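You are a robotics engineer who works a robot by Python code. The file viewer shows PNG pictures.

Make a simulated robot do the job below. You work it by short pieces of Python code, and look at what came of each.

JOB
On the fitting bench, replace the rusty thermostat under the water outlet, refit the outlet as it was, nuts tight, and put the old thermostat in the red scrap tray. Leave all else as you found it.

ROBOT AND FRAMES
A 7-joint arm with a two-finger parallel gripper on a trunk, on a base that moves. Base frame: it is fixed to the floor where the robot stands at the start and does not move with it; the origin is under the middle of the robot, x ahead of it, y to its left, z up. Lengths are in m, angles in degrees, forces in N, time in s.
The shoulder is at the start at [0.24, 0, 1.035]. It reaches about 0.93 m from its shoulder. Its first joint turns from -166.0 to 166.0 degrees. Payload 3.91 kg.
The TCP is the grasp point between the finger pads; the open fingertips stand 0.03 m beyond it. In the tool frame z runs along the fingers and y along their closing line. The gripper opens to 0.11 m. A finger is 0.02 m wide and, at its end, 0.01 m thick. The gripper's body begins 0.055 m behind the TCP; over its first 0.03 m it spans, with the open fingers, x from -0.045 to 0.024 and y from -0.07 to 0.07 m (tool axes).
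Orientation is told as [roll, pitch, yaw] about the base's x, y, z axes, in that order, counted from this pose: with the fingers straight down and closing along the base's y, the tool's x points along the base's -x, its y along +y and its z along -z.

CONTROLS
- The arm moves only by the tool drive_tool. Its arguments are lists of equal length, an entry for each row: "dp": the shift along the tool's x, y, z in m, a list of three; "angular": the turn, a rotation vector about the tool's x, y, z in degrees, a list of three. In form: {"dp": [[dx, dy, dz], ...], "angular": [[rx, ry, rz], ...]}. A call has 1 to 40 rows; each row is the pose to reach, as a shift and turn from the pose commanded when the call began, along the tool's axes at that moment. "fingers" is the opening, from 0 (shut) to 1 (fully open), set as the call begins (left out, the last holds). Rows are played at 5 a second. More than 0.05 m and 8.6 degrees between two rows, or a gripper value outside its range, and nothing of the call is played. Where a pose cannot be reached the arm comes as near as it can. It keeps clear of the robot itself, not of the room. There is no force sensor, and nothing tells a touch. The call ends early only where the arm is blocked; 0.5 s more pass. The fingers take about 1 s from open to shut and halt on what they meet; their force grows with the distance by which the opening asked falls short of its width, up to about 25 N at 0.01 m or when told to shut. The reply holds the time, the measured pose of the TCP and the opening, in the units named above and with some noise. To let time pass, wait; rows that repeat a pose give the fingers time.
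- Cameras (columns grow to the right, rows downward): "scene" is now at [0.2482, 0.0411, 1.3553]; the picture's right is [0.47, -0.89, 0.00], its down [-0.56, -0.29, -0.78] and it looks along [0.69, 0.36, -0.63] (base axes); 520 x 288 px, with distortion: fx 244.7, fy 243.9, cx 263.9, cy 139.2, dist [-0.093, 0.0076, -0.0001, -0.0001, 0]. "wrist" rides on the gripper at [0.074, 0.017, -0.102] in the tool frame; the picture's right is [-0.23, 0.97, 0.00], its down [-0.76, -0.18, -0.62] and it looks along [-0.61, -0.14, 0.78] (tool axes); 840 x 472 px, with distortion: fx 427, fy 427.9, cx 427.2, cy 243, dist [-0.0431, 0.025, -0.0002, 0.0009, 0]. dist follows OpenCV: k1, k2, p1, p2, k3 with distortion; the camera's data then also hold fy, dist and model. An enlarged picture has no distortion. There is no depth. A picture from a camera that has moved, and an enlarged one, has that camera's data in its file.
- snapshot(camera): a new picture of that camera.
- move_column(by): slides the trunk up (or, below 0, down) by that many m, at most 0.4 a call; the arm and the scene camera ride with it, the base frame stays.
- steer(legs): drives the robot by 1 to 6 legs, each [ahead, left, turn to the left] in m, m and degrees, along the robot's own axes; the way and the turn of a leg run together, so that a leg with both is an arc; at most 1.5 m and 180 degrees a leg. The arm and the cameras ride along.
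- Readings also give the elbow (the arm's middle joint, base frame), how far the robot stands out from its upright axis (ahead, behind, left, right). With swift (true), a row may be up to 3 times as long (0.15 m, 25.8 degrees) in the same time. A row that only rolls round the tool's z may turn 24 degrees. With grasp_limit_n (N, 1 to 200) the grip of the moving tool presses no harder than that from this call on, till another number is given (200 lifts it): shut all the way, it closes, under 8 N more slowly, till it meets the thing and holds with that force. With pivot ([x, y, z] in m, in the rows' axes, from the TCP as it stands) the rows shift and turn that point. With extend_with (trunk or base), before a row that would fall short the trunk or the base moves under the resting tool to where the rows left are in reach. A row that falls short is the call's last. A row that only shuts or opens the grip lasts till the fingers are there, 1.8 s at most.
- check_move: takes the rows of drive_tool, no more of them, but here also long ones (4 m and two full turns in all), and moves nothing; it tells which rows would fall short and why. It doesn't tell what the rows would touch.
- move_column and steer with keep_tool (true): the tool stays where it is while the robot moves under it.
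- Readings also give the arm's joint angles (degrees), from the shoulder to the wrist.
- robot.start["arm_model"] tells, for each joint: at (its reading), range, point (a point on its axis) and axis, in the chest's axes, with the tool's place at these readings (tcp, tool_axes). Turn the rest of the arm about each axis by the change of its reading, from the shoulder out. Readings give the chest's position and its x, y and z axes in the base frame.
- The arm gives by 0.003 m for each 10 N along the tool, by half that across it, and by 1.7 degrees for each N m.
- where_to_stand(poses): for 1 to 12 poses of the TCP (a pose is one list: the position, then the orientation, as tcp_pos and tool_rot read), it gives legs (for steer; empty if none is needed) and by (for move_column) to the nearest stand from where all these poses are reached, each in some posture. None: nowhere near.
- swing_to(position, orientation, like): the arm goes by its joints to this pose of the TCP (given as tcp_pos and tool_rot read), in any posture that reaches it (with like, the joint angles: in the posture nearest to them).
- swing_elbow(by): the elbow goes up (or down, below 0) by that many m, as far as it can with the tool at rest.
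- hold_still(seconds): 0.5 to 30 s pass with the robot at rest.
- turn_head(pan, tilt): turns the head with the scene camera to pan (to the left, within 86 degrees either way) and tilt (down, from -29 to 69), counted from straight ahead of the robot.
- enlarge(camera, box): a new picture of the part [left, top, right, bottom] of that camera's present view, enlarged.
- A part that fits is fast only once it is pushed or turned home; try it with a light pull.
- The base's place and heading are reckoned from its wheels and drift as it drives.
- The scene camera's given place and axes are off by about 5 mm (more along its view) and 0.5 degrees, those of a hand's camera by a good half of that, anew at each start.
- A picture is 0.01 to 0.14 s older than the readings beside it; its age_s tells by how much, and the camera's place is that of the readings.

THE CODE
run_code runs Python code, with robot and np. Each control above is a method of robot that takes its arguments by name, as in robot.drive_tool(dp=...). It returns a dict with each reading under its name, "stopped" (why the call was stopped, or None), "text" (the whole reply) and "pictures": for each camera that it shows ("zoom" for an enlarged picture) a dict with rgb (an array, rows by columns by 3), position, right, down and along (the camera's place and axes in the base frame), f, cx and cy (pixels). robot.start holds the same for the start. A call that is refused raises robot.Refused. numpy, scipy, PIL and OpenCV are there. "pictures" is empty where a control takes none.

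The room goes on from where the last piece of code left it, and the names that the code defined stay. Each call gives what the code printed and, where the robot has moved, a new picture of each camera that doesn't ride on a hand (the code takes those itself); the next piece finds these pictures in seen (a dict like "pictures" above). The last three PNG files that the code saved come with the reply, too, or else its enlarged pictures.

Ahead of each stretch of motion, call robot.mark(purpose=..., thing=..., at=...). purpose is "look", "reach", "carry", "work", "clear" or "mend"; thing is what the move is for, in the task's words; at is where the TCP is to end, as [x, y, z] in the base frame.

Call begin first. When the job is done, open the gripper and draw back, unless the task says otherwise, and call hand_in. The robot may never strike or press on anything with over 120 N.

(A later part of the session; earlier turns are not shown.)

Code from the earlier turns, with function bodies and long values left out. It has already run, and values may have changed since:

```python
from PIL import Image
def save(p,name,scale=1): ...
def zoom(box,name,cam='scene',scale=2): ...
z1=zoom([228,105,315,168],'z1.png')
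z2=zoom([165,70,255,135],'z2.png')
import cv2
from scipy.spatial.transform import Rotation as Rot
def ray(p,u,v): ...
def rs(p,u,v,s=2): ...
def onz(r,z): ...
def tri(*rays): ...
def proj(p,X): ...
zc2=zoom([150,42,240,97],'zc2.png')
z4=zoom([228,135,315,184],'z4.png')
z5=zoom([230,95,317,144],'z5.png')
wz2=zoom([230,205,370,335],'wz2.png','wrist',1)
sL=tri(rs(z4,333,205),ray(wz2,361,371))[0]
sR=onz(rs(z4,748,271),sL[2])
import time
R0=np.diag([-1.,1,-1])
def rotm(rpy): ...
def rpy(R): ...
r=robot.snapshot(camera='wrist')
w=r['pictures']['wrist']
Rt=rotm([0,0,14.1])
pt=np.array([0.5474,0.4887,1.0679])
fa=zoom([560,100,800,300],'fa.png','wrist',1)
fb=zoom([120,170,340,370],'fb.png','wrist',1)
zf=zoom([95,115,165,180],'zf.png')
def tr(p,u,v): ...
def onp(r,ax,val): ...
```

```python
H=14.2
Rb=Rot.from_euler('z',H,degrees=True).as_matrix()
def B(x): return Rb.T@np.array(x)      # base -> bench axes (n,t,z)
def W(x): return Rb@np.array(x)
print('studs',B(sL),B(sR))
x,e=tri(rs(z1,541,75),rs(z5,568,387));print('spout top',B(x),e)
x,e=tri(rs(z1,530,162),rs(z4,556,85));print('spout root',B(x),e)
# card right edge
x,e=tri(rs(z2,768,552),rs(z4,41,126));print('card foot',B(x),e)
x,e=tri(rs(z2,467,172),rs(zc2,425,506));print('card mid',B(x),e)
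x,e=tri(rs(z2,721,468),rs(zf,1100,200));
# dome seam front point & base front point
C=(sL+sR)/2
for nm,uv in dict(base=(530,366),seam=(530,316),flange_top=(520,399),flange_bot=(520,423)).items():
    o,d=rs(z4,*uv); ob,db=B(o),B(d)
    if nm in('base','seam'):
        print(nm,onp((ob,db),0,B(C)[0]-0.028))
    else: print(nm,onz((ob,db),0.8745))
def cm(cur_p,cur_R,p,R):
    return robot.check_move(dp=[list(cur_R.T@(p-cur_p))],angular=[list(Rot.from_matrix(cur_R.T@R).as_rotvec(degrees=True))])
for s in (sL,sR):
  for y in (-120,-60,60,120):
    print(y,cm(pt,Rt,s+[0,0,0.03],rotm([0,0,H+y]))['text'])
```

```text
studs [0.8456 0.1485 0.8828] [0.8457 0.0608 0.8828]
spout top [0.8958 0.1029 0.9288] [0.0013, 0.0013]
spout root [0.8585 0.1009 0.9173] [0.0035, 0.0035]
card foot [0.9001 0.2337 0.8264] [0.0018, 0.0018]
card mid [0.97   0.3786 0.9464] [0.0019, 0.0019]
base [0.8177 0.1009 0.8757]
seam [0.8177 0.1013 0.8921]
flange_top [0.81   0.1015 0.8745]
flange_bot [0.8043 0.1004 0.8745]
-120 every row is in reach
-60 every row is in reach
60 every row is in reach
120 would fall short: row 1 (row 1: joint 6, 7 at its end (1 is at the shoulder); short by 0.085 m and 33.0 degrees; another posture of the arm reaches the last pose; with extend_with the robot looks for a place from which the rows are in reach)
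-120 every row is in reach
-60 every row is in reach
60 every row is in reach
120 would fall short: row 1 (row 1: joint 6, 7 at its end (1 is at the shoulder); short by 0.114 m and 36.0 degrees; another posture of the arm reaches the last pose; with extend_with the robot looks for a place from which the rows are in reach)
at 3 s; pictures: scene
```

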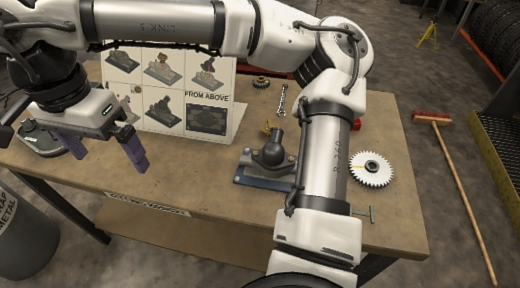

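```python
from scipy.spatial.transform import Slerp
S=dict(p=np.array([0.5473,0.4886,1.0678]),R=rotm([0,0,14.1]),last=None)
LOG=[]
def play(poses,fingers=None,quiet=False,**kw):
    p0,Rr=S['p'],S['R']
    dp=[[float(v) for v in Rr.T@(p-p0)] for p,R in poses]
    an=[[float(v) for v in Rot.from_matrix(Rr.T@R).as_rotvec(degrees=True)] for p,R in poses]
    if fingers is not None: kw['fingers']=float(fingers)
    r=robot.drive_tool(dp=dp,angular=an,**kw)
    S['p'],S['R']=np.array(poses[-1][0]),np.array(poses[-1][1]); S['last']=r
    LOG.append((S['p'].copy(),S['R'].copy(),r['tcp_pos'],r['tool_rot'],r['grip_width'],r['clock']))
    if not quiet or r['stopped']:
        print('t',r['clock'],'cmd',B(S['p']),np.round(rpy(S['R']),1),'| meas-cmd mm',np.round(1000*B(np.array(r['tcp_pos'])-S['p']),1),r['tool_rot'],'grip',r['grip_width'],'stop',r['stopped'])
    if r['stopped']: print(r['text']); raise RuntimeError('stopped')
    return r
def path(wps,v=0.04,w=7.5,rnd=0.03,ease=True,nmin=1):
    """wps: list of (p,R) after the present pose; corners rounded; returns rows"""
    P=[S['p']]+[np.array(a,float) for a,b in wps]; Rs=[S['R']]+[b for a,b in wps]
    m=len(P)-1; sl=Slerp(np.arange(m+1),Rot.from_matrix(np.array(Rs)))
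    us=np.linspace(0,m,200*m+1)
    pts=np.array([np.interp(us,np.arange(m+1),np.array(P)[:,k]) for k in range(3)]).T
    for i in range(1,m):
        l0=np.linalg.norm(P[i]-P[i-1]);l1=np.linalg.norm(P[i+1]-P[i])
        if min(l0,l1)<1e-5: continue
        rr=min(rnd,0.45*l0,0.45*l1);a=i-rr/l0;b=i+rr/l1
        A=P[i]+(P[i-1]-P[i])*rr/l0;Bq=P[i]+(P[i+1]-P[i])*rr/l1
        k=(us>=a)&(us<=b);s=np.interp(us[k],[a,i,b],[0,.5,1])[:,None]
        pts[k]=(1-s)**2*A+2*s*(1-s)*P[i]+s*s*Bq
    rots=sl(us); da=np.degrees((rots[:-1].inv()*rots[1:]).magnitude()); dl=np.linalg.norm(np.diff(pts,axis=0),axis=1)
    c=np.r_[0,np.cumsum(np.maximum(dl/v,da/w)+1e-9)]; T=c[-1]
    n=max(nmin,int(np.ceil(T+(1.5 if ease and T>1.5 else 0))))
    wgt=np.ones(n)
    if ease and n>=4: wgt[0]=.55;wgt[-1]=.35;wgt[-2]=.75
    f=np.cumsum(wgt)/wgt.sum()*T
    uu=np.interp(f,c,us);uu[-1]=m
    return [(np.array([np.interp(u,us,pts[:,k]) for k in range(3)]),sl(u).as_matrix()) for u in uu]
def go(wps,fingers=None,quiet=False,kw={},**k): return play(path(wps,**k),fingers,quiet,**kw)
def Y(yaw_rel): return rotm([0,0,H+yaw_rel])
def wsnap(name=None):
    p=robot.snapshot(camera='wrist')['pictures']['wrist']; p['read']=S['last']; p['cmd']=(S['p'].copy(),S['R'].copy())
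    if name: save(p,name)
    return p
def wzoom(box,name=None,scale=1):
    p=robot.enlarge(camera='wrist',box=[int(b) for b in box])['pictures']['zoom']; p['read']=S['last']; p['cmd']=(S['p'].copy(),S['R'].copy())
    if name: save(p,name,scale)
    return p
def wat(X,name=None,half=70,wp=None,scale=1):
    wp=wp or wsnap(); u,v=proj(wp,X)[0]; hh=half*472/840
    u=np.clip(u,half,840-half);v=np.clip(v,hh,472-hh)
    return wzoom([round(u-half),round(v-hh),round(u+half),round(v+hh)],name,scale)
tgt=np.array([sL[0],sL[1],0.975])
robot.mark(purpose='reach',thing='left nut of the water outlet',at=[sL[0],sL[1],0.905])
r=go([(tgt,Y(-117.7))],fingers=0.024/0.11); print(r['text'])
wa=wsnap('w.png'); a1=wat(sL,'a1.png',wp=wa); a2=wat(sR,'a2.png',wp=wa)
```

```text
t 7.7 cmd [0.8456 0.1485 0.975 ] [   0.     0.  -103.5] | meas-cmd mm [-0.4  1.3  1.2] [-0.1, -0.2, -103.4] grip 0.0235 stop None
clock: 7.7
tcp_pos: [0.7827, 0.3526, 0.9762]
tool_rot: [-0.1, -0.2, -103.4]
grip_width: 0.0235
joint angles: [46.4, 110.8, -78.5, 118.7, -66.3, 89.9, 11.8]
elbow: [0.7402, -0.0032, 1.1696]
joints allow a turn about the tool's z of: [160.0, -190.0]
trunk travel left (down, up): [-0.55, 0.132]
robot x, y, heading: [0.2079, 0.083, 14.0]
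stands out: [0.698, 0.34, 0.34, 0.34]
chest position: [0.3436, 0.1179, 1.0352]
chest axes: [[0.9694, 0.2456, 0.0], [-0.2456, 0.9694, 0.0], [0.0, 0.0, 1.0]]
head pan, tilt: [12.1, 47.0]
at 8 s; pictures: scene, w.png, a1.png, a2.png
```

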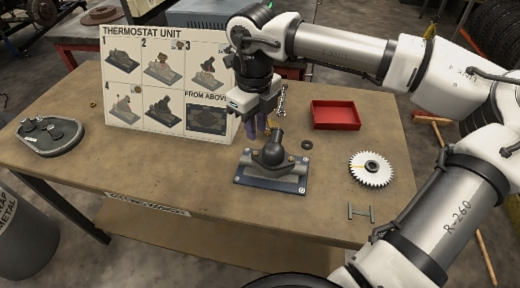

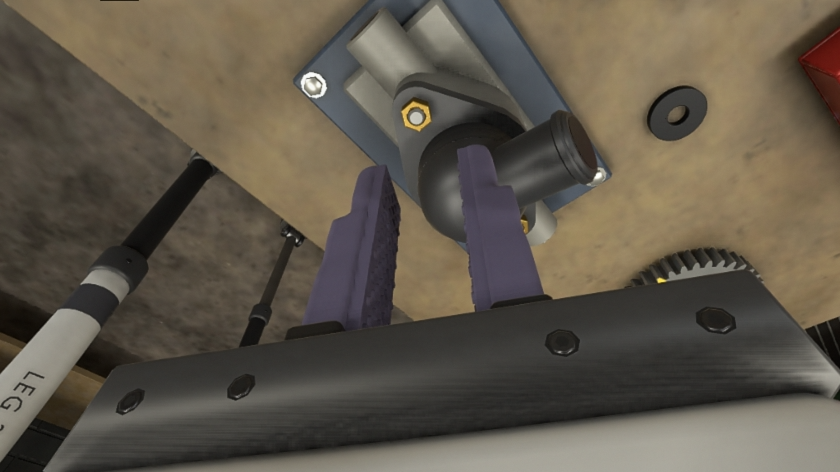

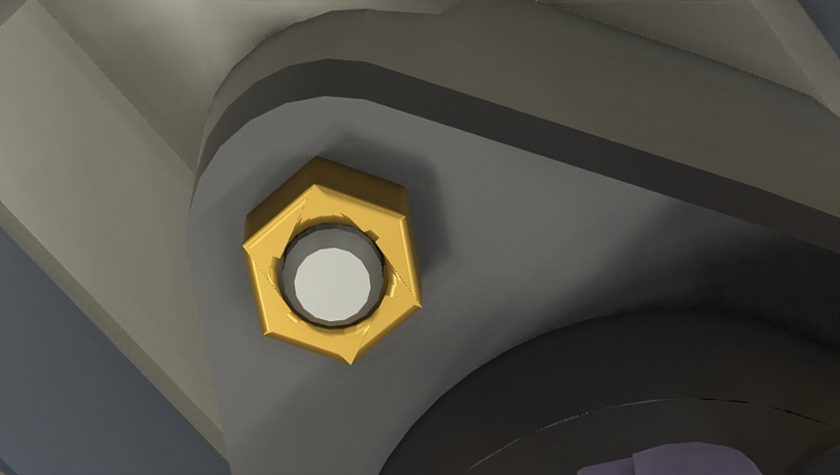

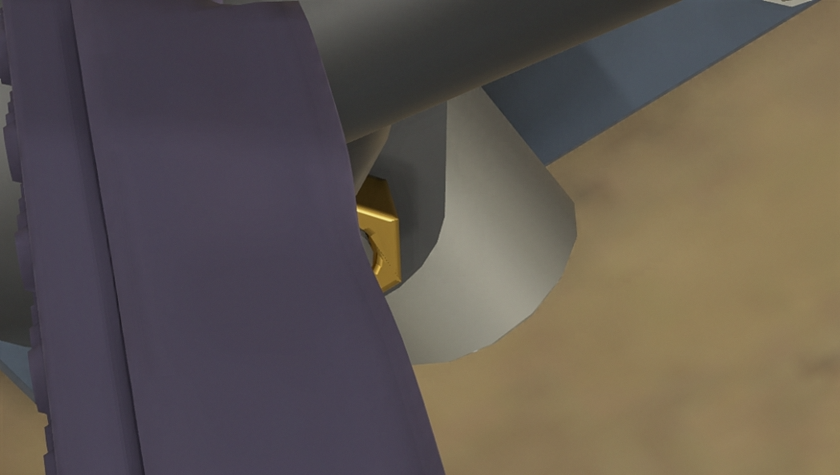

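```python
sref=robot.snapshot(camera='scene')['pictures']['scene']
zcard=zoom([95,20,245,145],'card.png')
zr1=zoom([228,128,315,177],'zr1.png')
zr2=zoom([228,150,315,199],'zr2.png')
zr3=zoom([290,90,400,160],'zr3.png')
f1=wzoom([355,130,505,215],'f1.png')
b1=wzoom([275,50,365,110]); b2=wzoom([555,145,645,205])
save(b1,'b1.png');save(b2,'b2.png')
Image.open('card.png').save('card.png');Image.open('zr1.png').save('zr1.png');Image.open('f1.png').save('f1.png')
```

```text
at 8 s; pictures: card.png, zr1.png, f1.png
```

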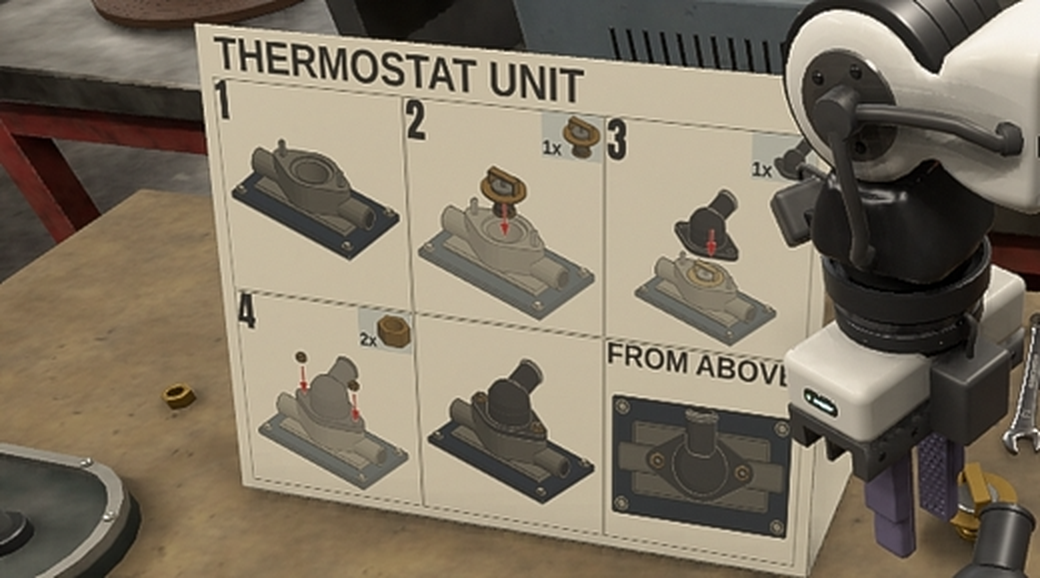

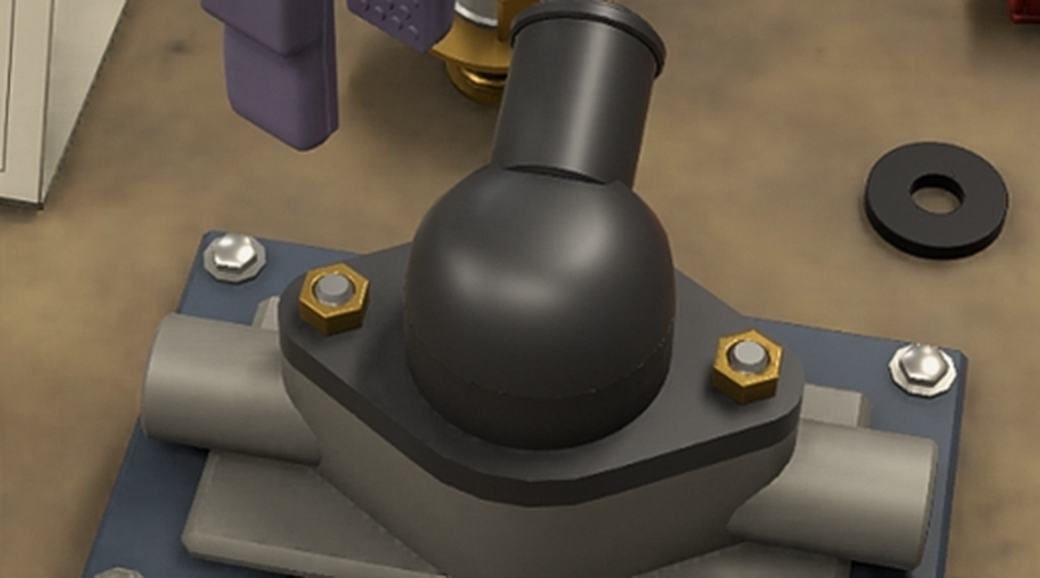

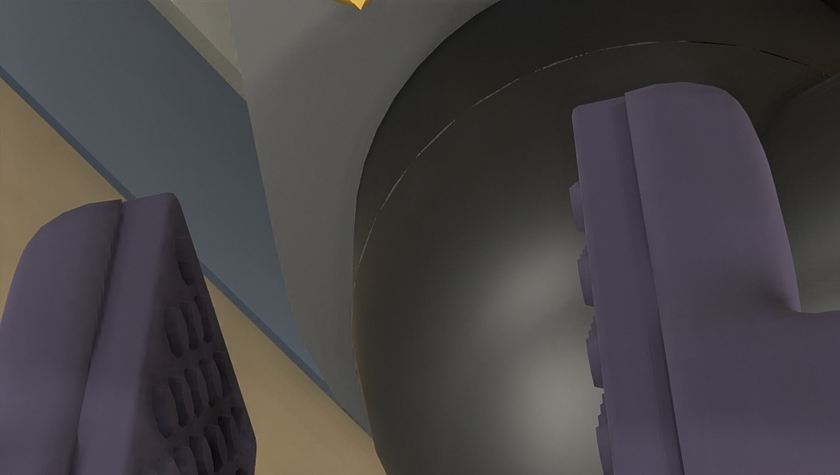

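```python
def toolframe(p):
    r=p['read']; return np.array(r['tcp_pos']),rotm(r['tool_rot'])
pt_,Rt_=toolframe(wa)
print(Rt_.T@(wa['position']-pt_),Rt_.T@wa['right'],Rt_.T@wa['down'],Rt_.T@wa['along'])
print(wa['position'],a1['position'],f1['position'],b1['position'])
x,e=tri(ray(a1,332.5,284),ray(wz2,361,371));print(B(x),e)
x,e=tri(ray(a1,332.5,284),rs(zr1,333,286));print(B(x),e)
P=np.array([onz(ray(a1,u,v),0.881) for u,v in [(315,184),(405,215),(422,306),(351,364),(264,334),(243,246)]]);c=P.mean(0)
print(B(c),np.linalg.norm(P-c,axis=1),np.degrees(np.arctan2(*(P-c)[:,1::-1].T)))
CAMP=np.array([0.0739,0.0174,-0.1024])
def trp(p,u,v):
    pt_,Rt_=toolframe(p);o,d=ray(p,u,v); return Rt_.T@(o-pt_),Rt_.T@d
for uv in [(572,110),(590,290),(625,94),(174,194),(122,200),(150,400)]: print(uv,onp(trp(f1,*uv),0,0.01))
Image.open('b1.png').save('b1.png');Image.open('b2.png').save('b2.png');Image.open('zr3.png').save('zr3.png')
```

```text
[ 0.0739  0.0168 -0.1019] [-0.2253  0.9743  0.0005] [-0.7621 -0.1761 -0.6229] [-0.6069 -0.1407  0.7823]
[0.8164 0.4209 1.0778] [0.8164 0.4209 1.0778] [0.8164 0.4209 1.0778] [0.8164 0.4209 1.0778]
[0.8402 0.1526 0.8894] [0.0005, 0.0005]
[0.8403 0.1494 0.8873] [0.0023, 0.0023]
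[0.8381 0.1502 0.881 ] [0.0076 0.0076 0.0076 0.0076 0.0076 0.0076] [  73.5952   14.563   -45.8736 -106.3569 -165.8348  134.5801]
(572, 110) [0.01   0.0121 0.0269]
(590, 290) [0.01   0.0119 0.0062]
(625, 94) [0.01   0.0153 0.0275]
(174, 194) [ 0.01   -0.0124  0.0268]
(122, 200) [ 0.01   -0.0157  0.0274]
(150, 400) [ 0.01   -0.0119  0.0039]
at 8 s; pictures: b1.png, b2.png, zr3.png
```

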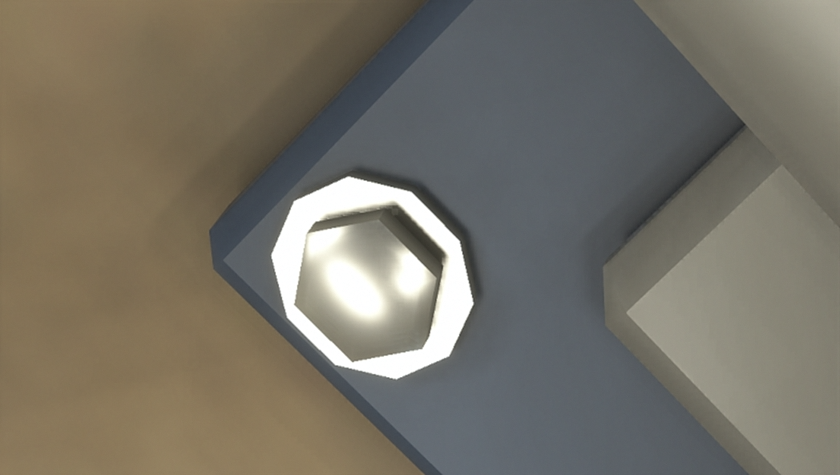

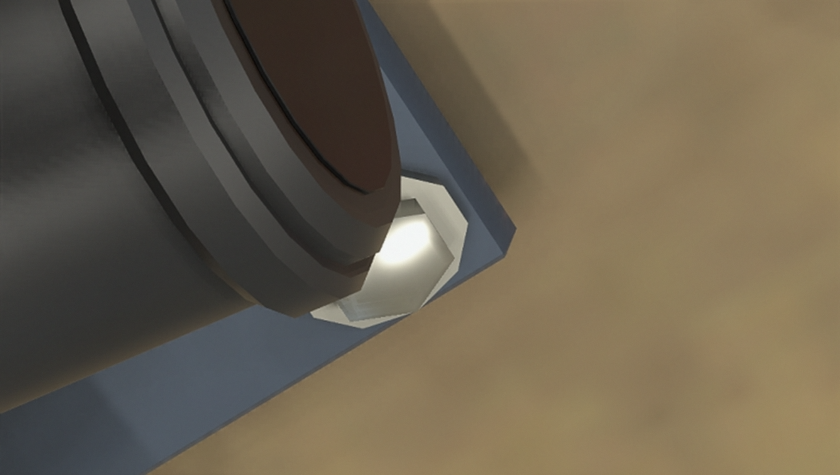

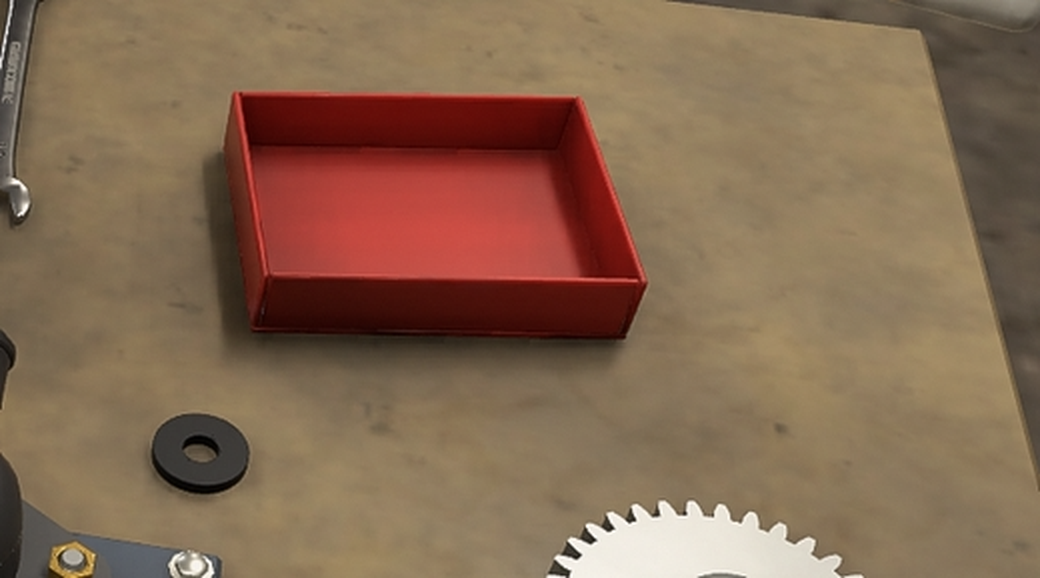

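```python
Rg=Y(-120); nut=W([0.8398,0.1525,0.0])
tgt=nut+Rg[:,0]*0.004+[0,0,0.939]
r=go([(tgt,Rg)],fingers=0.021/0.11,v=0.02)
wb=wsnap('w.png'); a3=wat(W([0.8398,0.1525,0.887]),'a3.png',wp=wb); b3=wat(W([0.795,0.187,0.832]),'b3.png',wp=wb)
```

```text
t 9.2 cmd [0.8418 0.156  0.939 ] [   0.     0.  -105.8] | meas-cmd mm [-0.2  0.6 -0.8] [0.3, 0.0, -105.5] grip 0.0204 stop None
at 9 s; pictures: scene, w.png, a3.png, b3.png
```

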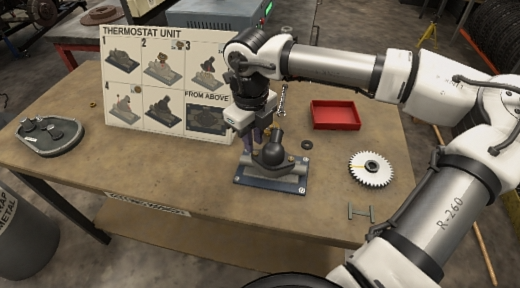

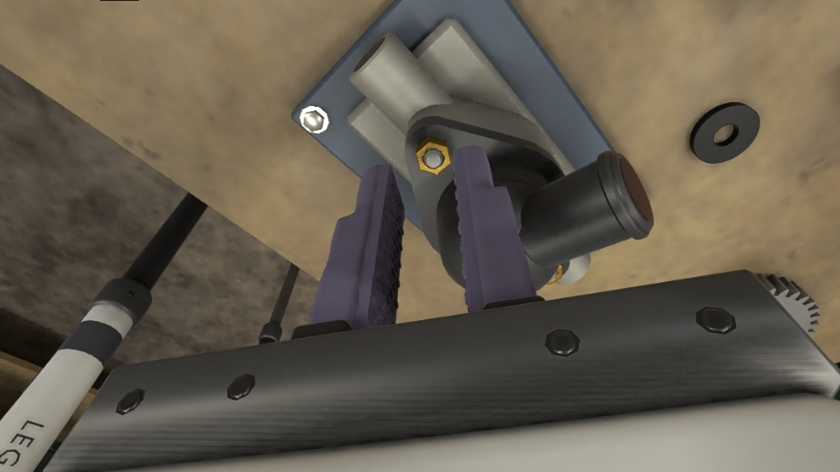

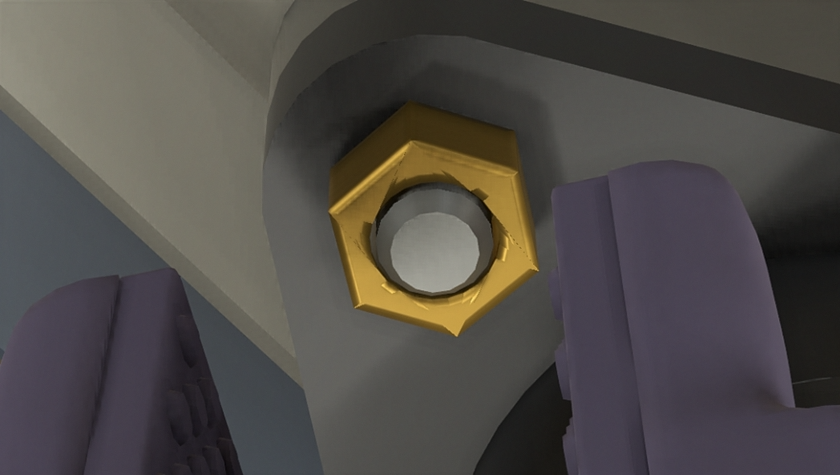

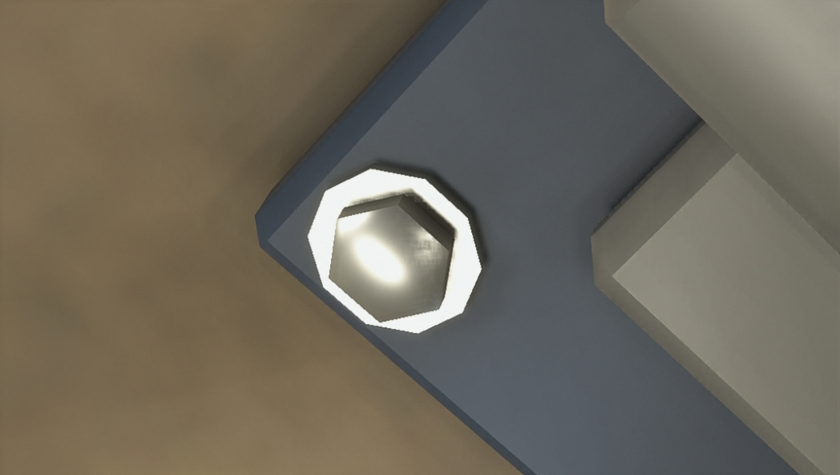

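```python
from scipy.optimize import least_squares
# nominal camera in tool frame
CP=np.array([0.074,0.017,-0.102]); CR=np.array([[-0.2258,0.9742,0.0003],[-0.7620,-0.1764,-0.6231],[-0.6070,-0.1410,0.7821]]).T
U,_,Vt=np.linalg.svd(CR);CR=U@Vt
def camR(p):
    M=np.array([p['right'],p['down'],p['along']]).T;U,_,Vt=np.linalg.svd(M);return U@Vt
def nrm(p,u,v,s=1):
    o,d=rs(p,u,v,s); c=camR(p).T@d; return c[:2]/c[2]
# view = dict(kind,pos,R) ; obs=(view,landmark,normalised xy,sigma)
VIEWS={};OBS=[];FOBS=[]
def addview(name,p,kind): VIEWS[name]=dict(kind=kind,pos=np.array(p['position']),R=camR(p))
def ob(view,lm,p,u,v,s=1,sig=2.): OBS.append((view,lm,nrm(p,u,v,s),sig/s/p['f']))
def fob(p,u,v,w,sy,sx,sig=3.): FOBS.append((nrm(p,u,v),w,sy,sx,sig/p['f']))
addview('w1',wz2,'w');addview('wa',a1,'w');addview('wb',a3,'w');addview('s1',z4,'s');addview('s2',zr1,'s')
ob('s1','sL',z4,333,205,2);ob('s2','sL',zr1,333,286,2);ob('w1','sL',wz2,361,371);ob('wa','sL',a1,332.5,284);ob('wb','sL',a3,434.5,252)
ob('s1','sR',z4,748,271,2);ob('s2','sR',zr1,748,353,2)
ob('wa','fl',b1,366.7,292);ob('wb','fl',b3,389,263.8);ob('w1','fl',wz2,465,86);ob('s1','fl',z4,115,507,2,3)
ob('w1','bl',wz2,585,329);ob('s1','bl',z4,233,168,2,3);ob('s2','bl',zr1,233,251,2,3)
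ob('wa','br',b2,391,268,1,8);ob('s2','br',zr1,925,361,2,3)
ob('wa','hc',b1,627,313);ob('wb','hc',b3,612,274);ob('wa','pc',b1,224,260);ob('wb','pc',b3,267,243)
for i,(A,Bq) in enumerate(zip([(315,184),(405,215),(422,306),(351,364),(264,334),(243,246),(317,155)],[(412,140),(517,171),(539,269),(457,336),(356,307),(329,211),(409,100)])):
    ob('wa','n%d'%i,a1,*A);ob('wb','n%d'%i,a3,*Bq)
fob(fa,200,54,.1099,1,1);fob(fa,199,177,.1099,1,-1);fob(fb,523,46,.1099,-1,1);fob(fb,575,143,.1099,-1,-1)
fob(f1,571,106,.0235,1,1);fob(f1,175,192,.0235,-1,1);fob(f1,258,447,.0235,-1,-1,6);fob(a3,551,185,.0204,1,1);fob(a3,176,266,.0204,-1,1)
LM0=dict(sR=W([0.84,0.064,0.887]))
def BA(extra=None,verbose=True):
    lms=sorted({o[1] for o in OBS});vs=list(VIEWS)
    X0=[]
    for l in lms:
        rr=[(VIEWS[v]['pos'],(lambda d:d/np.linalg.norm(d))(VIEWS[v]['R']@np.r_[xy,1])) for v,ll,xy,sg in OBS if ll==l]
        X0.append(LM0[l] if l in LM0 else tri(*rr)[0])
    x0=np.r_[np.zeros(12),0.01,0.0005,0.028,np.zeros(6*len(vs)),np.ravel(X0)]
    def unpack(x): return x[:6],x[6:12],x[12:15],dict(zip(vs,x[15:15+6*len(vs)].reshape(-1,6))),dict(zip(lms,x[15+6*len(vs):].reshape(-1,3)))
    def f(x):
        dw,ds,fg,dv,L=unpack(x);res=[dw[:3]/0.003,dw[3:]/np.radians(.3),ds[:3]/0.006,ds[3:]/np.radians(.5),(fg-[0.01,0.0005,0.029])/[0.001,0.001,0.002]]
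        cams={}
        for v in vs:
            V=VIEWS[v];d=dw if V['kind']=='w' else ds
            Rv=Rot.from_rotvec(dv[v][3:]).as_matrix()@V['R']
            cams[v]=(V['pos']+dv[v][:3]+Rv@d[:3],Rv@Rot.from_rotvec(d[3:]).as_matrix())
            res+= [dv[v][:3]/0.0003,dv[v][3:]/np.radians(0.08)]
        for v,l,xy,sg in OBS:
            c=cams[v][1].T@(L[l]-cams[v][0]);res.append((c[:2]/c[2]-xy)/sg)
        cp=CP+CR@dw[:3];cr=CR@Rot.from_rotvec(dw[3:]).as_matrix()
        for xy,w,sy,sx,sg in FOBS:
            c=cr.T@(np.array([sx*fg[0],sy*(w/2+fg[1]),fg[2]])-cp);res.append((c[:2]/c[2]-xy)/sg)
        res.append([(L['sL'][2]-L['sR'][2])/1e-4])
        if 'bl' in L: res.append([(L['fl'][2]-L['bl'][2])/2e-4,(L['fl'][2]-L['br'][2])/2e-4])
        if extra: res.append(extra(L))
        return np.concatenate([np.ravel(a) for a in res])
    s=least_squares(f,x0,x_scale=1e-3,loss='soft_l1',f_scale=2.)
    dw,ds,fg,dv,L=unpack(s.x);cov=np.linalg.inv(s.jac.T@s.jac);sd=unpack(np.sqrt(np.diag(cov)))
    if verbose:
        print('cost',s.cost,'n',len(s.fun),len(s.x));print('wrist d (tool axes) mm',1000*CR@dw[:3],np.degrees(dw[3:]),'sd',1000*sd[0][:3]);print('scene',1000*ds[:3],np.degrees(ds[3:]));print('finger',fg,sd[2])
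        for l in lms: print(l,B(L[l]),np.round(1000*sd[4][l],1))
    CAL.update(dw=dw,ds=ds,fg=fg,L=L,dv=dv);return L
CAL={}
def ex(L): return [(L['n%d'%i][2]-L['n0'][2])/5e-5 for i in range(1,6)]+list((L['n6']-L['n0'])[:2]/1e-4)+list((np.mean([L['n%d'%i] for i in range(6)],0)-L['sL'])[:2]/1e-4)
L=BA(ex)
print([np.linalg.norm(L['n%d'%i]-L['n%d'%(i+3)]) for i in range(3)],np.linalg.norm(L['sL']-L['sR']))
```

```text
cost 4.2527249557054 n 143 87
wrist d (tool axes) mm [ 1.012   0.2242 -1.3795] [0.178  0.0071 0.0548] sd [0.4005 1.1281 1.4331]
scene [-2.8929 -1.0463  3.5781] [-0.1692 -0.1476  0.2774]
finger [0.0098 0.0008 0.0294] [0.0002 0.0001 0.0017]
bl [0.8885 0.1889 0.8339] [0.9 0.7 2.3]
br [0.8883 0.0279 0.8339] [0.9 1.2 2.3]
fl [0.7927 0.1891 0.8339] [0.5 0.4 2.3]
hc [0.8066 0.1757 0.8353] [1.4 1.  4.4]
n0 [0.8442 0.1583 0.8852] [0.4 0.5 2.1]
n1 [0.8478 0.1519 0.8852] [0.4 0.6 2.1]
n2 [0.8441 0.1454 0.8852] [0.4 0.6 2.1]
n3 [0.8366 0.1454 0.8852] [0.4 0.6 2.1]
n4 [0.833  0.1518 0.8852] [0.4 0.6 2.1]
n5 [0.8366 0.1583 0.8852] [0.4 0.5 2.1]
n6 [0.8442 0.1583 0.879 ] [0.4 0.5 2.2]
pc [0.7863 0.1974 0.8332] [1.9 0.8 4.7]
sL [0.8404 0.1519 0.8869] [0.4 0.5 2.1]
sR [0.8405 0.0655 0.8869] [0.8 1.  2.1]
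[np.float64(0.015001901092088448), np.float64(0.014879835913992197), np.float64(0.014938505660392967)] 0.08640473426697927
at 9 s; pictures: none, as the robot has not moved
```

```python
NL=W([0.8404,0.1519,0]); OFF=0.003
def gp(c,yaw,z,off=OFF):
    R=Y(yaw); return (np.array([c[0],c[1],z])+R[:,0]*off,R)
r=go([gp(NL,-120,0.9105)],v=0.012)
wc=wsnap('w.png'); a4=wat(W([0.8404,0.1519,0.885]),'a4.png',wp=wc); zs=zoom([228,128,315,177],'zs.png')
```

```text
t 10.3 cmd [0.8419 0.1545 0.9105] [   0.     0.  -105.8] | meas-cmd mm [-0.7 -0.3  0.4] [0.3, -0.1, -105.5] grip 0.0204 stop None
at 10 s; pictures: scene, w.png, a4.png, zs.png
```

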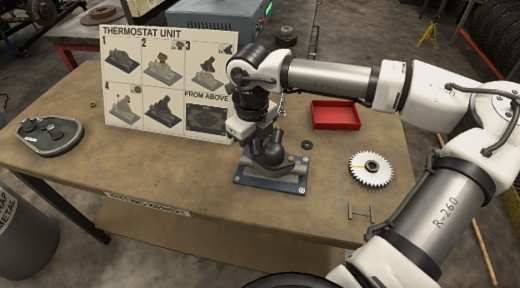

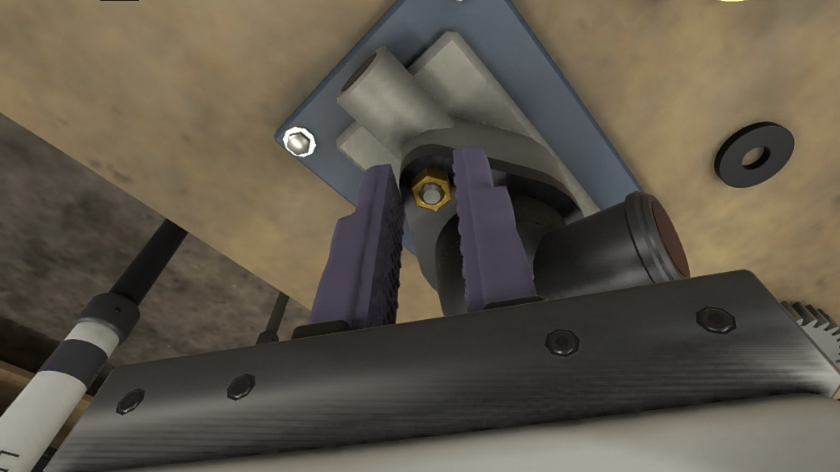

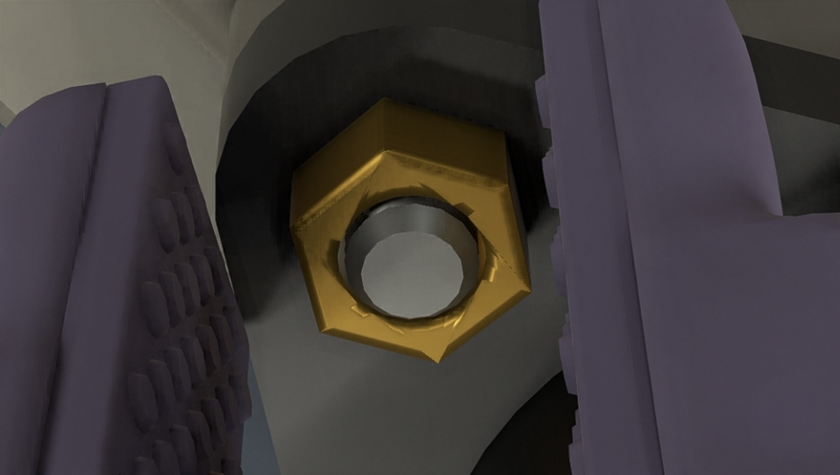

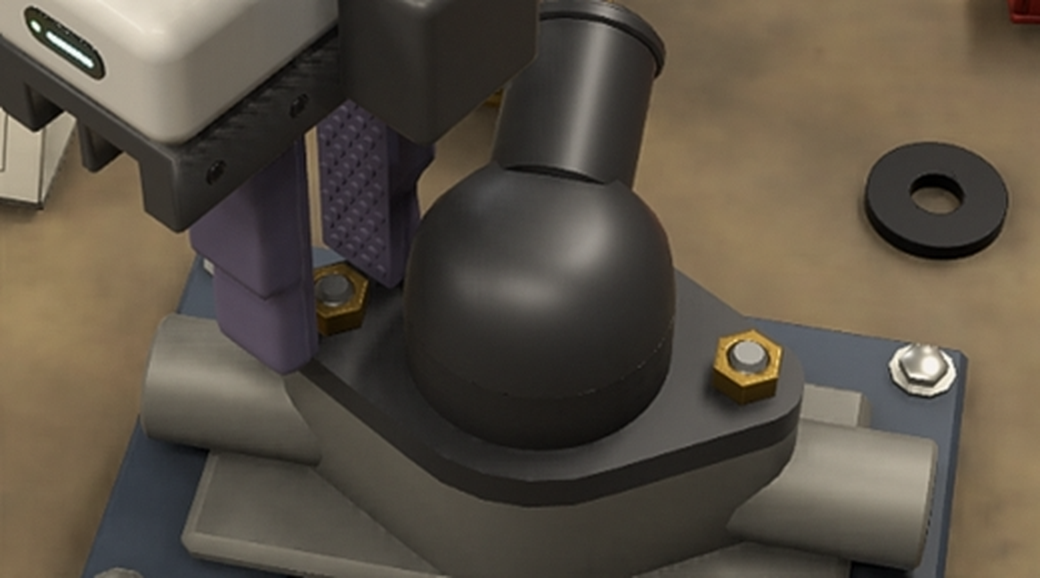

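```python
addview('wc',a4,'w');addview('s3',zs,'s')
ob('wc','sL',a4,412.5,275);ob('s3','sL',zs,333,286,2);ob('s3','sR',zs,748,353,2);ob('s3','br',zs,925,361,2,3)
for i,A in enumerate([(386,150),(508,186),(531,292),(439,363),(322,331),(290,229),(385,97)]): ob('wc','n%d'%i,a4,*A)
L=BA(ex)
def fix(p,kind):
    d=CAL['dw'] if kind=='w' else CAL['ds']; Rv=camR(p); q=dict(p)
    q['position']=np.array(p['position'])+Rv@d[:3]; R2=Rv@Rot.from_rotvec(d[3:]).as_matrix()
    q['right'],q['down'],q['along']=R2.T; return q
def toolray(p,u,v):
    d=CAL['dw'];cp=CP+CR@d[:3];cr=CR@Rot.from_rotvec(d[3:]).as_matrix()
    x=cr@np.r_[nrm(p,u,v),1]; return cp,x/np.linalg.norm(x)
def hexfit(p,pts,rad=0.0075):
    """nut top face (6 corners in order, None if hidden), assumed square to tool z -> centre in tool frame, angle"""
    idx=[i for i,a in enumerate(pts) if a is not None]; rr=[toolray(p,*pts[i]) for i in idx]
    best=None
    for sg in (1,-1):
        def f(x):
            out=[]
            for i,r_ in zip(idx,rr):
                a=x[3]+sg*i*np.pi/3; out+=list(onp(r_,2,x[2])[:2]-x[:2]-rad*np.array([np.cos(a),np.sin(a)]))
            return np.array(out)*1000
        s=least_squares(f,[0,0,0.025,0.],x_scale=[1e-3,1e-3,1e-3,.1])
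        if best is None or s.cost<best.cost: best=s
    return best.x[:3],(np.degrees(best.x[3])+30)%60-30,np.sqrt(2*best.cost/len(best.fun))
print(hexfit(a4,[(386,150),(508,186),(531,292),(439,363),(322,331),(290,229)]))
pt_,Rt_=toolframe(a4)
print('stud in tool',Rt_.T@(L['sL']-pt_))
zf_=fix(zs,'s')
for uv in [(323,245),(389,288)]:
    o,d=rs(zf_,*uv); print(onp((Rt_.T@(o-pt_),Rt_.T@d),1,0.011))
```

```text
cost 6.530417364572115 n 177 99
wrist d (tool axes) mm [ 1.1551  0.3811 -1.3047] [ 0.1008 -0.0338  0.0283] sd [0.3877 1.1096 1.4307]
scene [-2.92   -1.2286  4.4623] [-0.167  -0.1587  0.3421]
finger [0.0098 0.0008 0.0293] [0.0002 0.0001 0.0017]
bl [0.8883 0.1889 0.8347] [0.8 0.7 2.2]
br [0.888  0.0283 0.8348] [0.8 1.2 2.2]
fl [0.7927 0.1891 0.8347] [0.5 0.4 2.1]
hc [0.8066 0.1757 0.8362] [1.3 1.  4.3]
n0 [0.8441 0.1584 0.8859] [0.3 0.5 2. ]
n1 [0.8477 0.1519 0.8859] [0.3 0.5 2. ]
n2 [0.8439 0.1455 0.8859] [0.3 0.6 2. ]
n3 [0.8365 0.1455 0.8859] [0.4 0.6 2. ]
n4 [0.8329 0.152  0.8859] [0.4 0.5 2. ]
n5 [0.8365 0.1584 0.8859] [0.4 0.5 2. ]
n6 [0.8441 0.1584 0.8796] [0.3 0.5 2. ]
pc [0.7863 0.1973 0.8341] [1.9 0.8 4.5]
sL [0.8402 0.152  0.8875] [0.3 0.5 2. ]
sR [0.8402 0.0658 0.8875] [0.7 0.9 2. ]
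(array([-0.0038,  0.0006,  0.0261]), np.float64(0.43521301926127975), np.float64(0.058293026032564234))
stud in tool [-0.0023  0.0001  0.0234]
[0.011  0.011  0.0303]
[-0.0079  0.011   0.0295]
at 10 s; pictures: none, as the robot has not moved
```

```python
def roll(angles,fingers=None,off=OFF,dz=0.,quiet=False,**kw):
    """angles: cumulative yaw (CCW from above) about the nut axis at tool x=-off"""
    piv=np.array([-off,0,0.]); A=abs(angles[-1]) or 1
    dp=[[0,0,float(-dz*abs(a)/A)] for a in angles]
    if fingers is not None: kw['fingers']=float(fingers)
    r=robot.drive_tool(dp=dp,angular=[[0,0,float(-a)] for a in angles],pivot=[float(v) for v in piv],**kw)
    R1=S['R']@Rot.from_euler('z',-angles[-1],degrees=True).as_matrix()
    S['p']=S['p']+S['R']@(piv+np.array(dp[-1]))-R1@piv; S['R']=R1; S['last']=r
    LOG.append((S['p'].copy(),S['R'].copy(),r['tcp_pos'],r['tool_rot'],r['grip_width'],r['clock']))
    if not quiet or r['stopped']:
        print('t',r['clock'],'cmd',B(S['p']),np.round(rpy(S['R']),1),'| meas-cmd mm',np.round(1000*B(np.array(r['tcp_pos'])-S['p']),1),r['tool_rot'],'grip',r['grip_width'],'stop',r['stopped'])
    if r['stopped']: print(r['text']); raise RuntimeError('stopped')
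    return r
robot.mark(purpose='work',thing='left nut of the water outlet',at=[NL[0],NL[1],0.9095])
r=play([gp(NL,-120,0.9095)],fingers=0)
a5=wat(W([0.8404,0.1519,0.885]),'a5.png')
try:
    r=roll([10,25,40,52,60])
except robot.Refused as e:
    print('refused',e); r=roll(list(np.linspace(0,60,8)[1:]))
a6=wat(W([0.8404,0.1519,0.885]),'a6.png'); zs=zoom([228,128,315,177],'zs.png')
```

```text
t 11.0 cmd [0.8419 0.1545 0.9095] [   0.     0.  -105.8] | meas-cmd mm [ 1.1  1.3 -0.4] [0.3, -0.1, -105.5] grip 0.0123 stop None
t 12.5 cmd [0.8389 0.1545 0.9095] [  0.    0.  -45.8] | meas-cmd mm [ 0.   0.8 -0.2] [0.1, 0.1, -45.5] grip 0.0123 stop None
at 12 s; pictures: scene, a5.png, a6.png, zs.png
```

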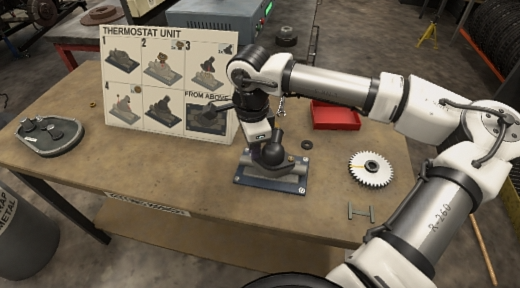

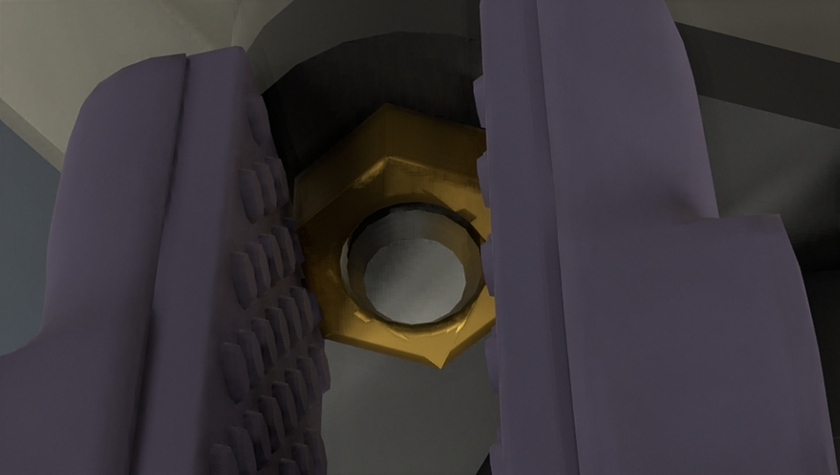

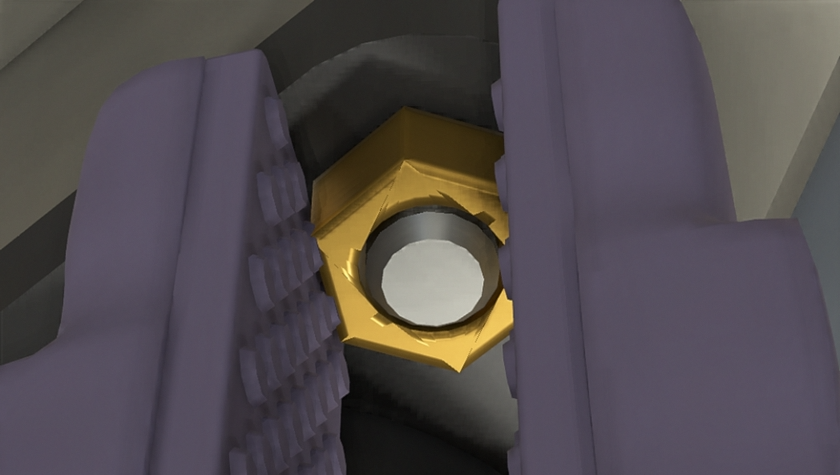

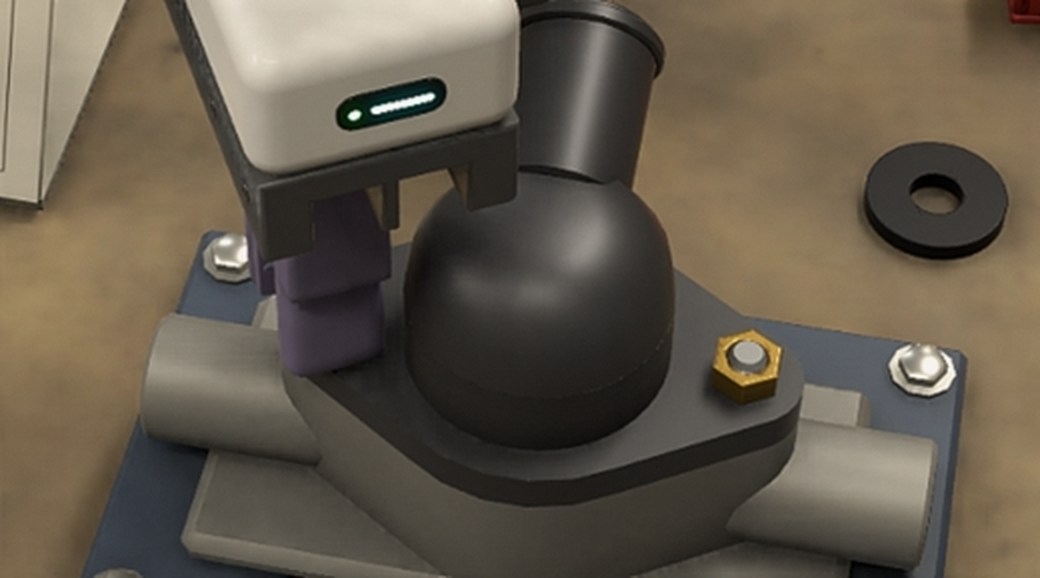

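```python
print(hexfit(a5,[(388,157),None,None,(441,368),(324,335),(296,233)]),hexfit(a6,[(406,161),None,None,(460,372),(343,339),(314,236)]))
for p,uv in ((a5,(415,281)),(a6,(433,283))): print(onp(toolray(p,*uv),2,0.0225))
BOX=[362,155,502,234]
OPEN=0.0195/0.11
PITCH=0.00125
def stroke(sgn,pitch=None,dzback=0.):
    pitch=PITCH if pitch is None else pitch
    roll([0,-sgn*20,-sgn*43,-sgn*60],fingers=OPEN,dz=dzback,quiet=True)
    r=roll([0,sgn*18,sgn*41,sgn*60],fingers=0,dz=sgn*pitch/6,quiet=True)
    print('t',r['clock'],'z',round(S['p'][2],4),'d',np.round(1000*B(np.array(r['tcp_pos'])-S['p']),1),r['tool_rot'],r['grip_width'])
    if not 0.0112<r['grip_width']<0.0131: raise RuntimeError('grip width odd')
    return r
n1=wzoom(BOX,'n1.png')
for i in range(5): stroke(+1)
NS=6
n2=wzoom(BOX,'n2.png'); zs=zoom([228,128,315,177],'zs.png')
```

```text
(array([-0.0048, -0.0001,  0.0258]), np.float64(0.9117751156003422), np.float64(0.04987947774127184)) (array([-0.0047, -0.0001,  0.0255]), np.float64(0.7980285139729588), np.float64(0.049556192625798336))
[-0.0039  0.      0.0225]
[-0.0038  0.      0.0225]
t 15.8 z 0.9097 d [-0.7  1.  -0. ] [0.1, -0.1, -45.8] 0.0122
t 19.1 z 0.9099 d [-0.4 -0.3 -0.5] [0.3, -0.3, -45.6] 0.0123
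t 22.2 z 0.9101 d [ 1.1 -0.8 -0.1] [-0.1, -0.1, -45.5] 0.0124
t 25.8 z 0.9103 d [-0.2  0.8 -0.5] [0.2, -0.1, -45.6] 0.0123
t 28.9 z 0.9105 d [-0.6 -0.5  0.9] [0.1, -0.1, -45.7] 0.0124
at 29 s; pictures: scene, n1.png, n2.png, zs.png
```

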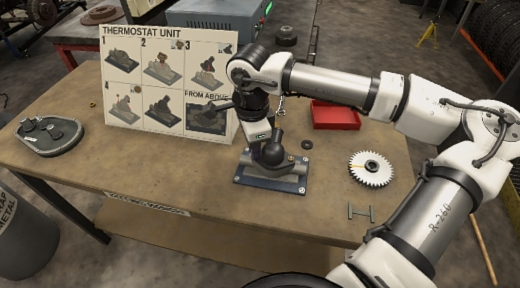

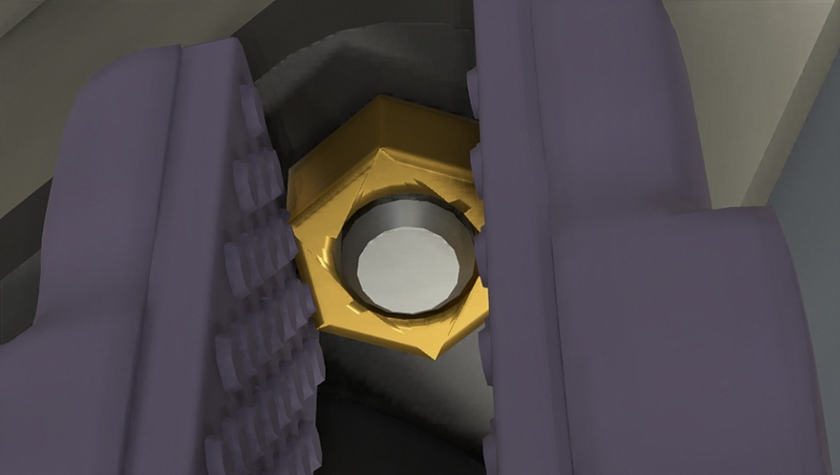

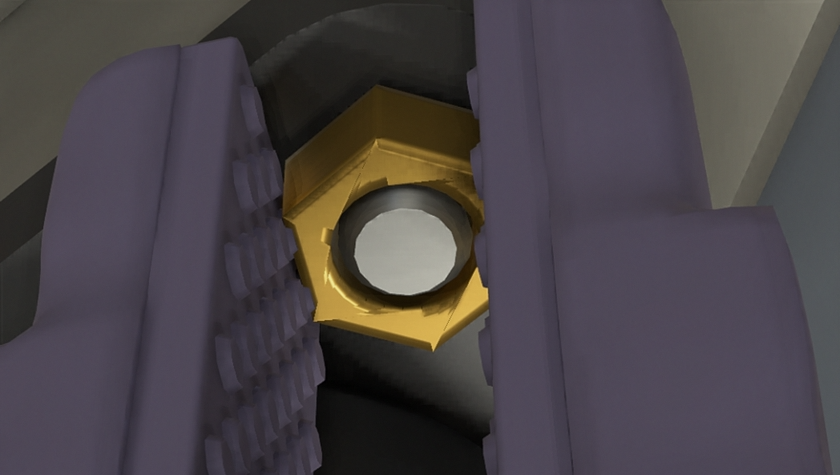

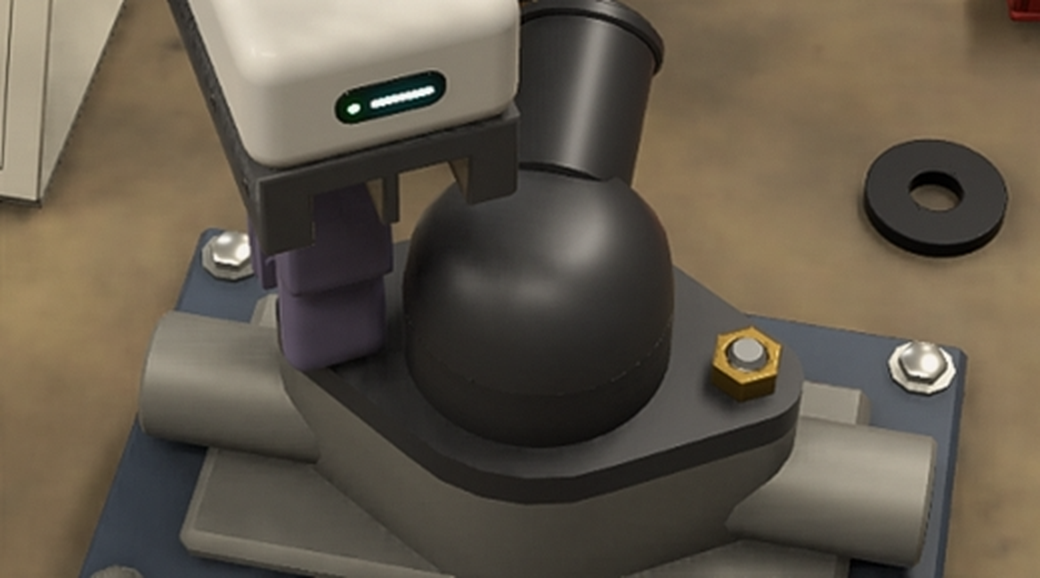

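```python
print(S['last']['robot x, y, heading'],S['last']['chest position'],S['last']['joint angles'])
def goldtip(p):
    a=p['rgb'].astype(int); m=(a[...,0]-a[...,2]>28)&(a[...,0]>a[...,1]+6)&(a[...,1]-a[...,2]>18)
    m[:,:280]=0;m[:,500:]=0
    m=cv2.morphologyEx(m.astype(np.uint8),cv2.MORPH_OPEN,np.ones((3,3)))
    n,lab,st,_=cv2.connectedComponentsWithStats(m);k=1+np.argmax(st[1:,4]);ys,xs=np.nonzero(lab==k)
    return (int(xs[ys>=ys.max()-1].mean()),int(ys.max())),(int(xs[ys<=ys.min()+1].mean()),int(ys.min()))
print(goldtip(n1),goldtip(n2))
for i in range(18):
    stroke(+1); NS+=1
    if i%3==2:
        n3=wzoom(BOX); g=goldtip(n3); print(NS,g)
        if abs(g[0][1]-352)>30: break
save(n3,'n3.png'); zs=zoom([228,128,315,177],'zs.png')
print(S['last']['robot x, y, heading'],S['last']['chest position'],S['last']['joint angles'])
```

```text
[0.2079, 0.0795, 14.0] [0.3444, 0.1176, 1.0348] [44.7, 101.7, -83.0, 123.2, -76.5, 89.4, -40.9]
((433, 360), (380, 96)) ((431, 351), (376, 86))
t 32.1 z 0.9108 d [ 0.3 -0.9 -0.2] [0.2, -0.4, -45.9] 0.0123
t 35.2 z 0.911 d [-0.3  0.3 -1.1] [0.4, 0.1, -45.5] 0.0124
t 38.3 z 0.9112 d [ 0.4 -1.2 -0.7] [0.0, -0.4, -45.6] 0.0123
9 ((426, 336), (371, 69))
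t 41.9 z 0.9114 d [0.1 0.5 0. ] [0.0, -0.1, -45.8] 0.0121
t 45.1 z 0.9116 d [ 0.4 -0.4 -1.1] [0.0, -0.1, -46.0] 0.0124
t 49.0 z 0.9118 d [0.1 0.7 0.1] [0.2, -0.2, -45.7] 0.0123
12 ((429, 352), (375, 87))
t 52.4 z 0.912 d [ 0.6 -0.6  0.4] [0.1, 0.0, -45.4] 0.0121
t 55.9 z 0.9122 d [0.4 0.7 1.4] [0.0, -0.1, -45.4] 0.0123
t 59.3 z 0.9124 d [ 0.7 -0.8 -0.1] [0.1, -0.4, -45.8] 0.0122
15 ((427, 338), (372, 71))
t 62.9 z 0.9126 d [ 0.2  0.2 -0.1] [0.1, -0.2, -45.7] 0.0123
t 66.4 z 0.9128 d [0.  0.8 0.3] [0.3, -0.3, -45.7] 0.0124
t 69.6 z 0.913 d [-0.5  0.7  0.3] [0.2, 0.1, -45.5] 0.0122
18 ((432, 359), (377, 94))
t 72.7 z 0.9133 d [ 0.8 -0.6  0.7] [-0.1, -0.3, -45.7] 0.0122
t 76.2 z 0.9135 d [-0.2  0.7  0.2] [0.1, -0.2, -45.5] 0.0124
t 79.8 z 0.9137 d [ 0.3  0.1 -0.8] [0.1, -0.2, -45.6] 0.0125
21 ((432, 357), (376, 91))
t 83.1 z 0.9139 d [-0.   1.4 -0.5] [0.1, -0.3, -45.5] 0.0122
t 86.4 z 0.9141 d [ 1.6 -0.2 -0.3] [-0.1, -0.3, -45.8] 0.0123
t 89.5 z 0.9143 d [-0.1  0.3  1. ] [0.0, -0.3, -45.8] 0.0123
24 ((428, 344), (373, 78))
[0.2079, 0.0795, 14.0] [0.3447, 0.118, 1.0343] [44.4, 100.7, -82.0, 122.9, -76.8, 91.1, -40.6]
at 89 s; pictures: scene, n3.png, zs.png
```

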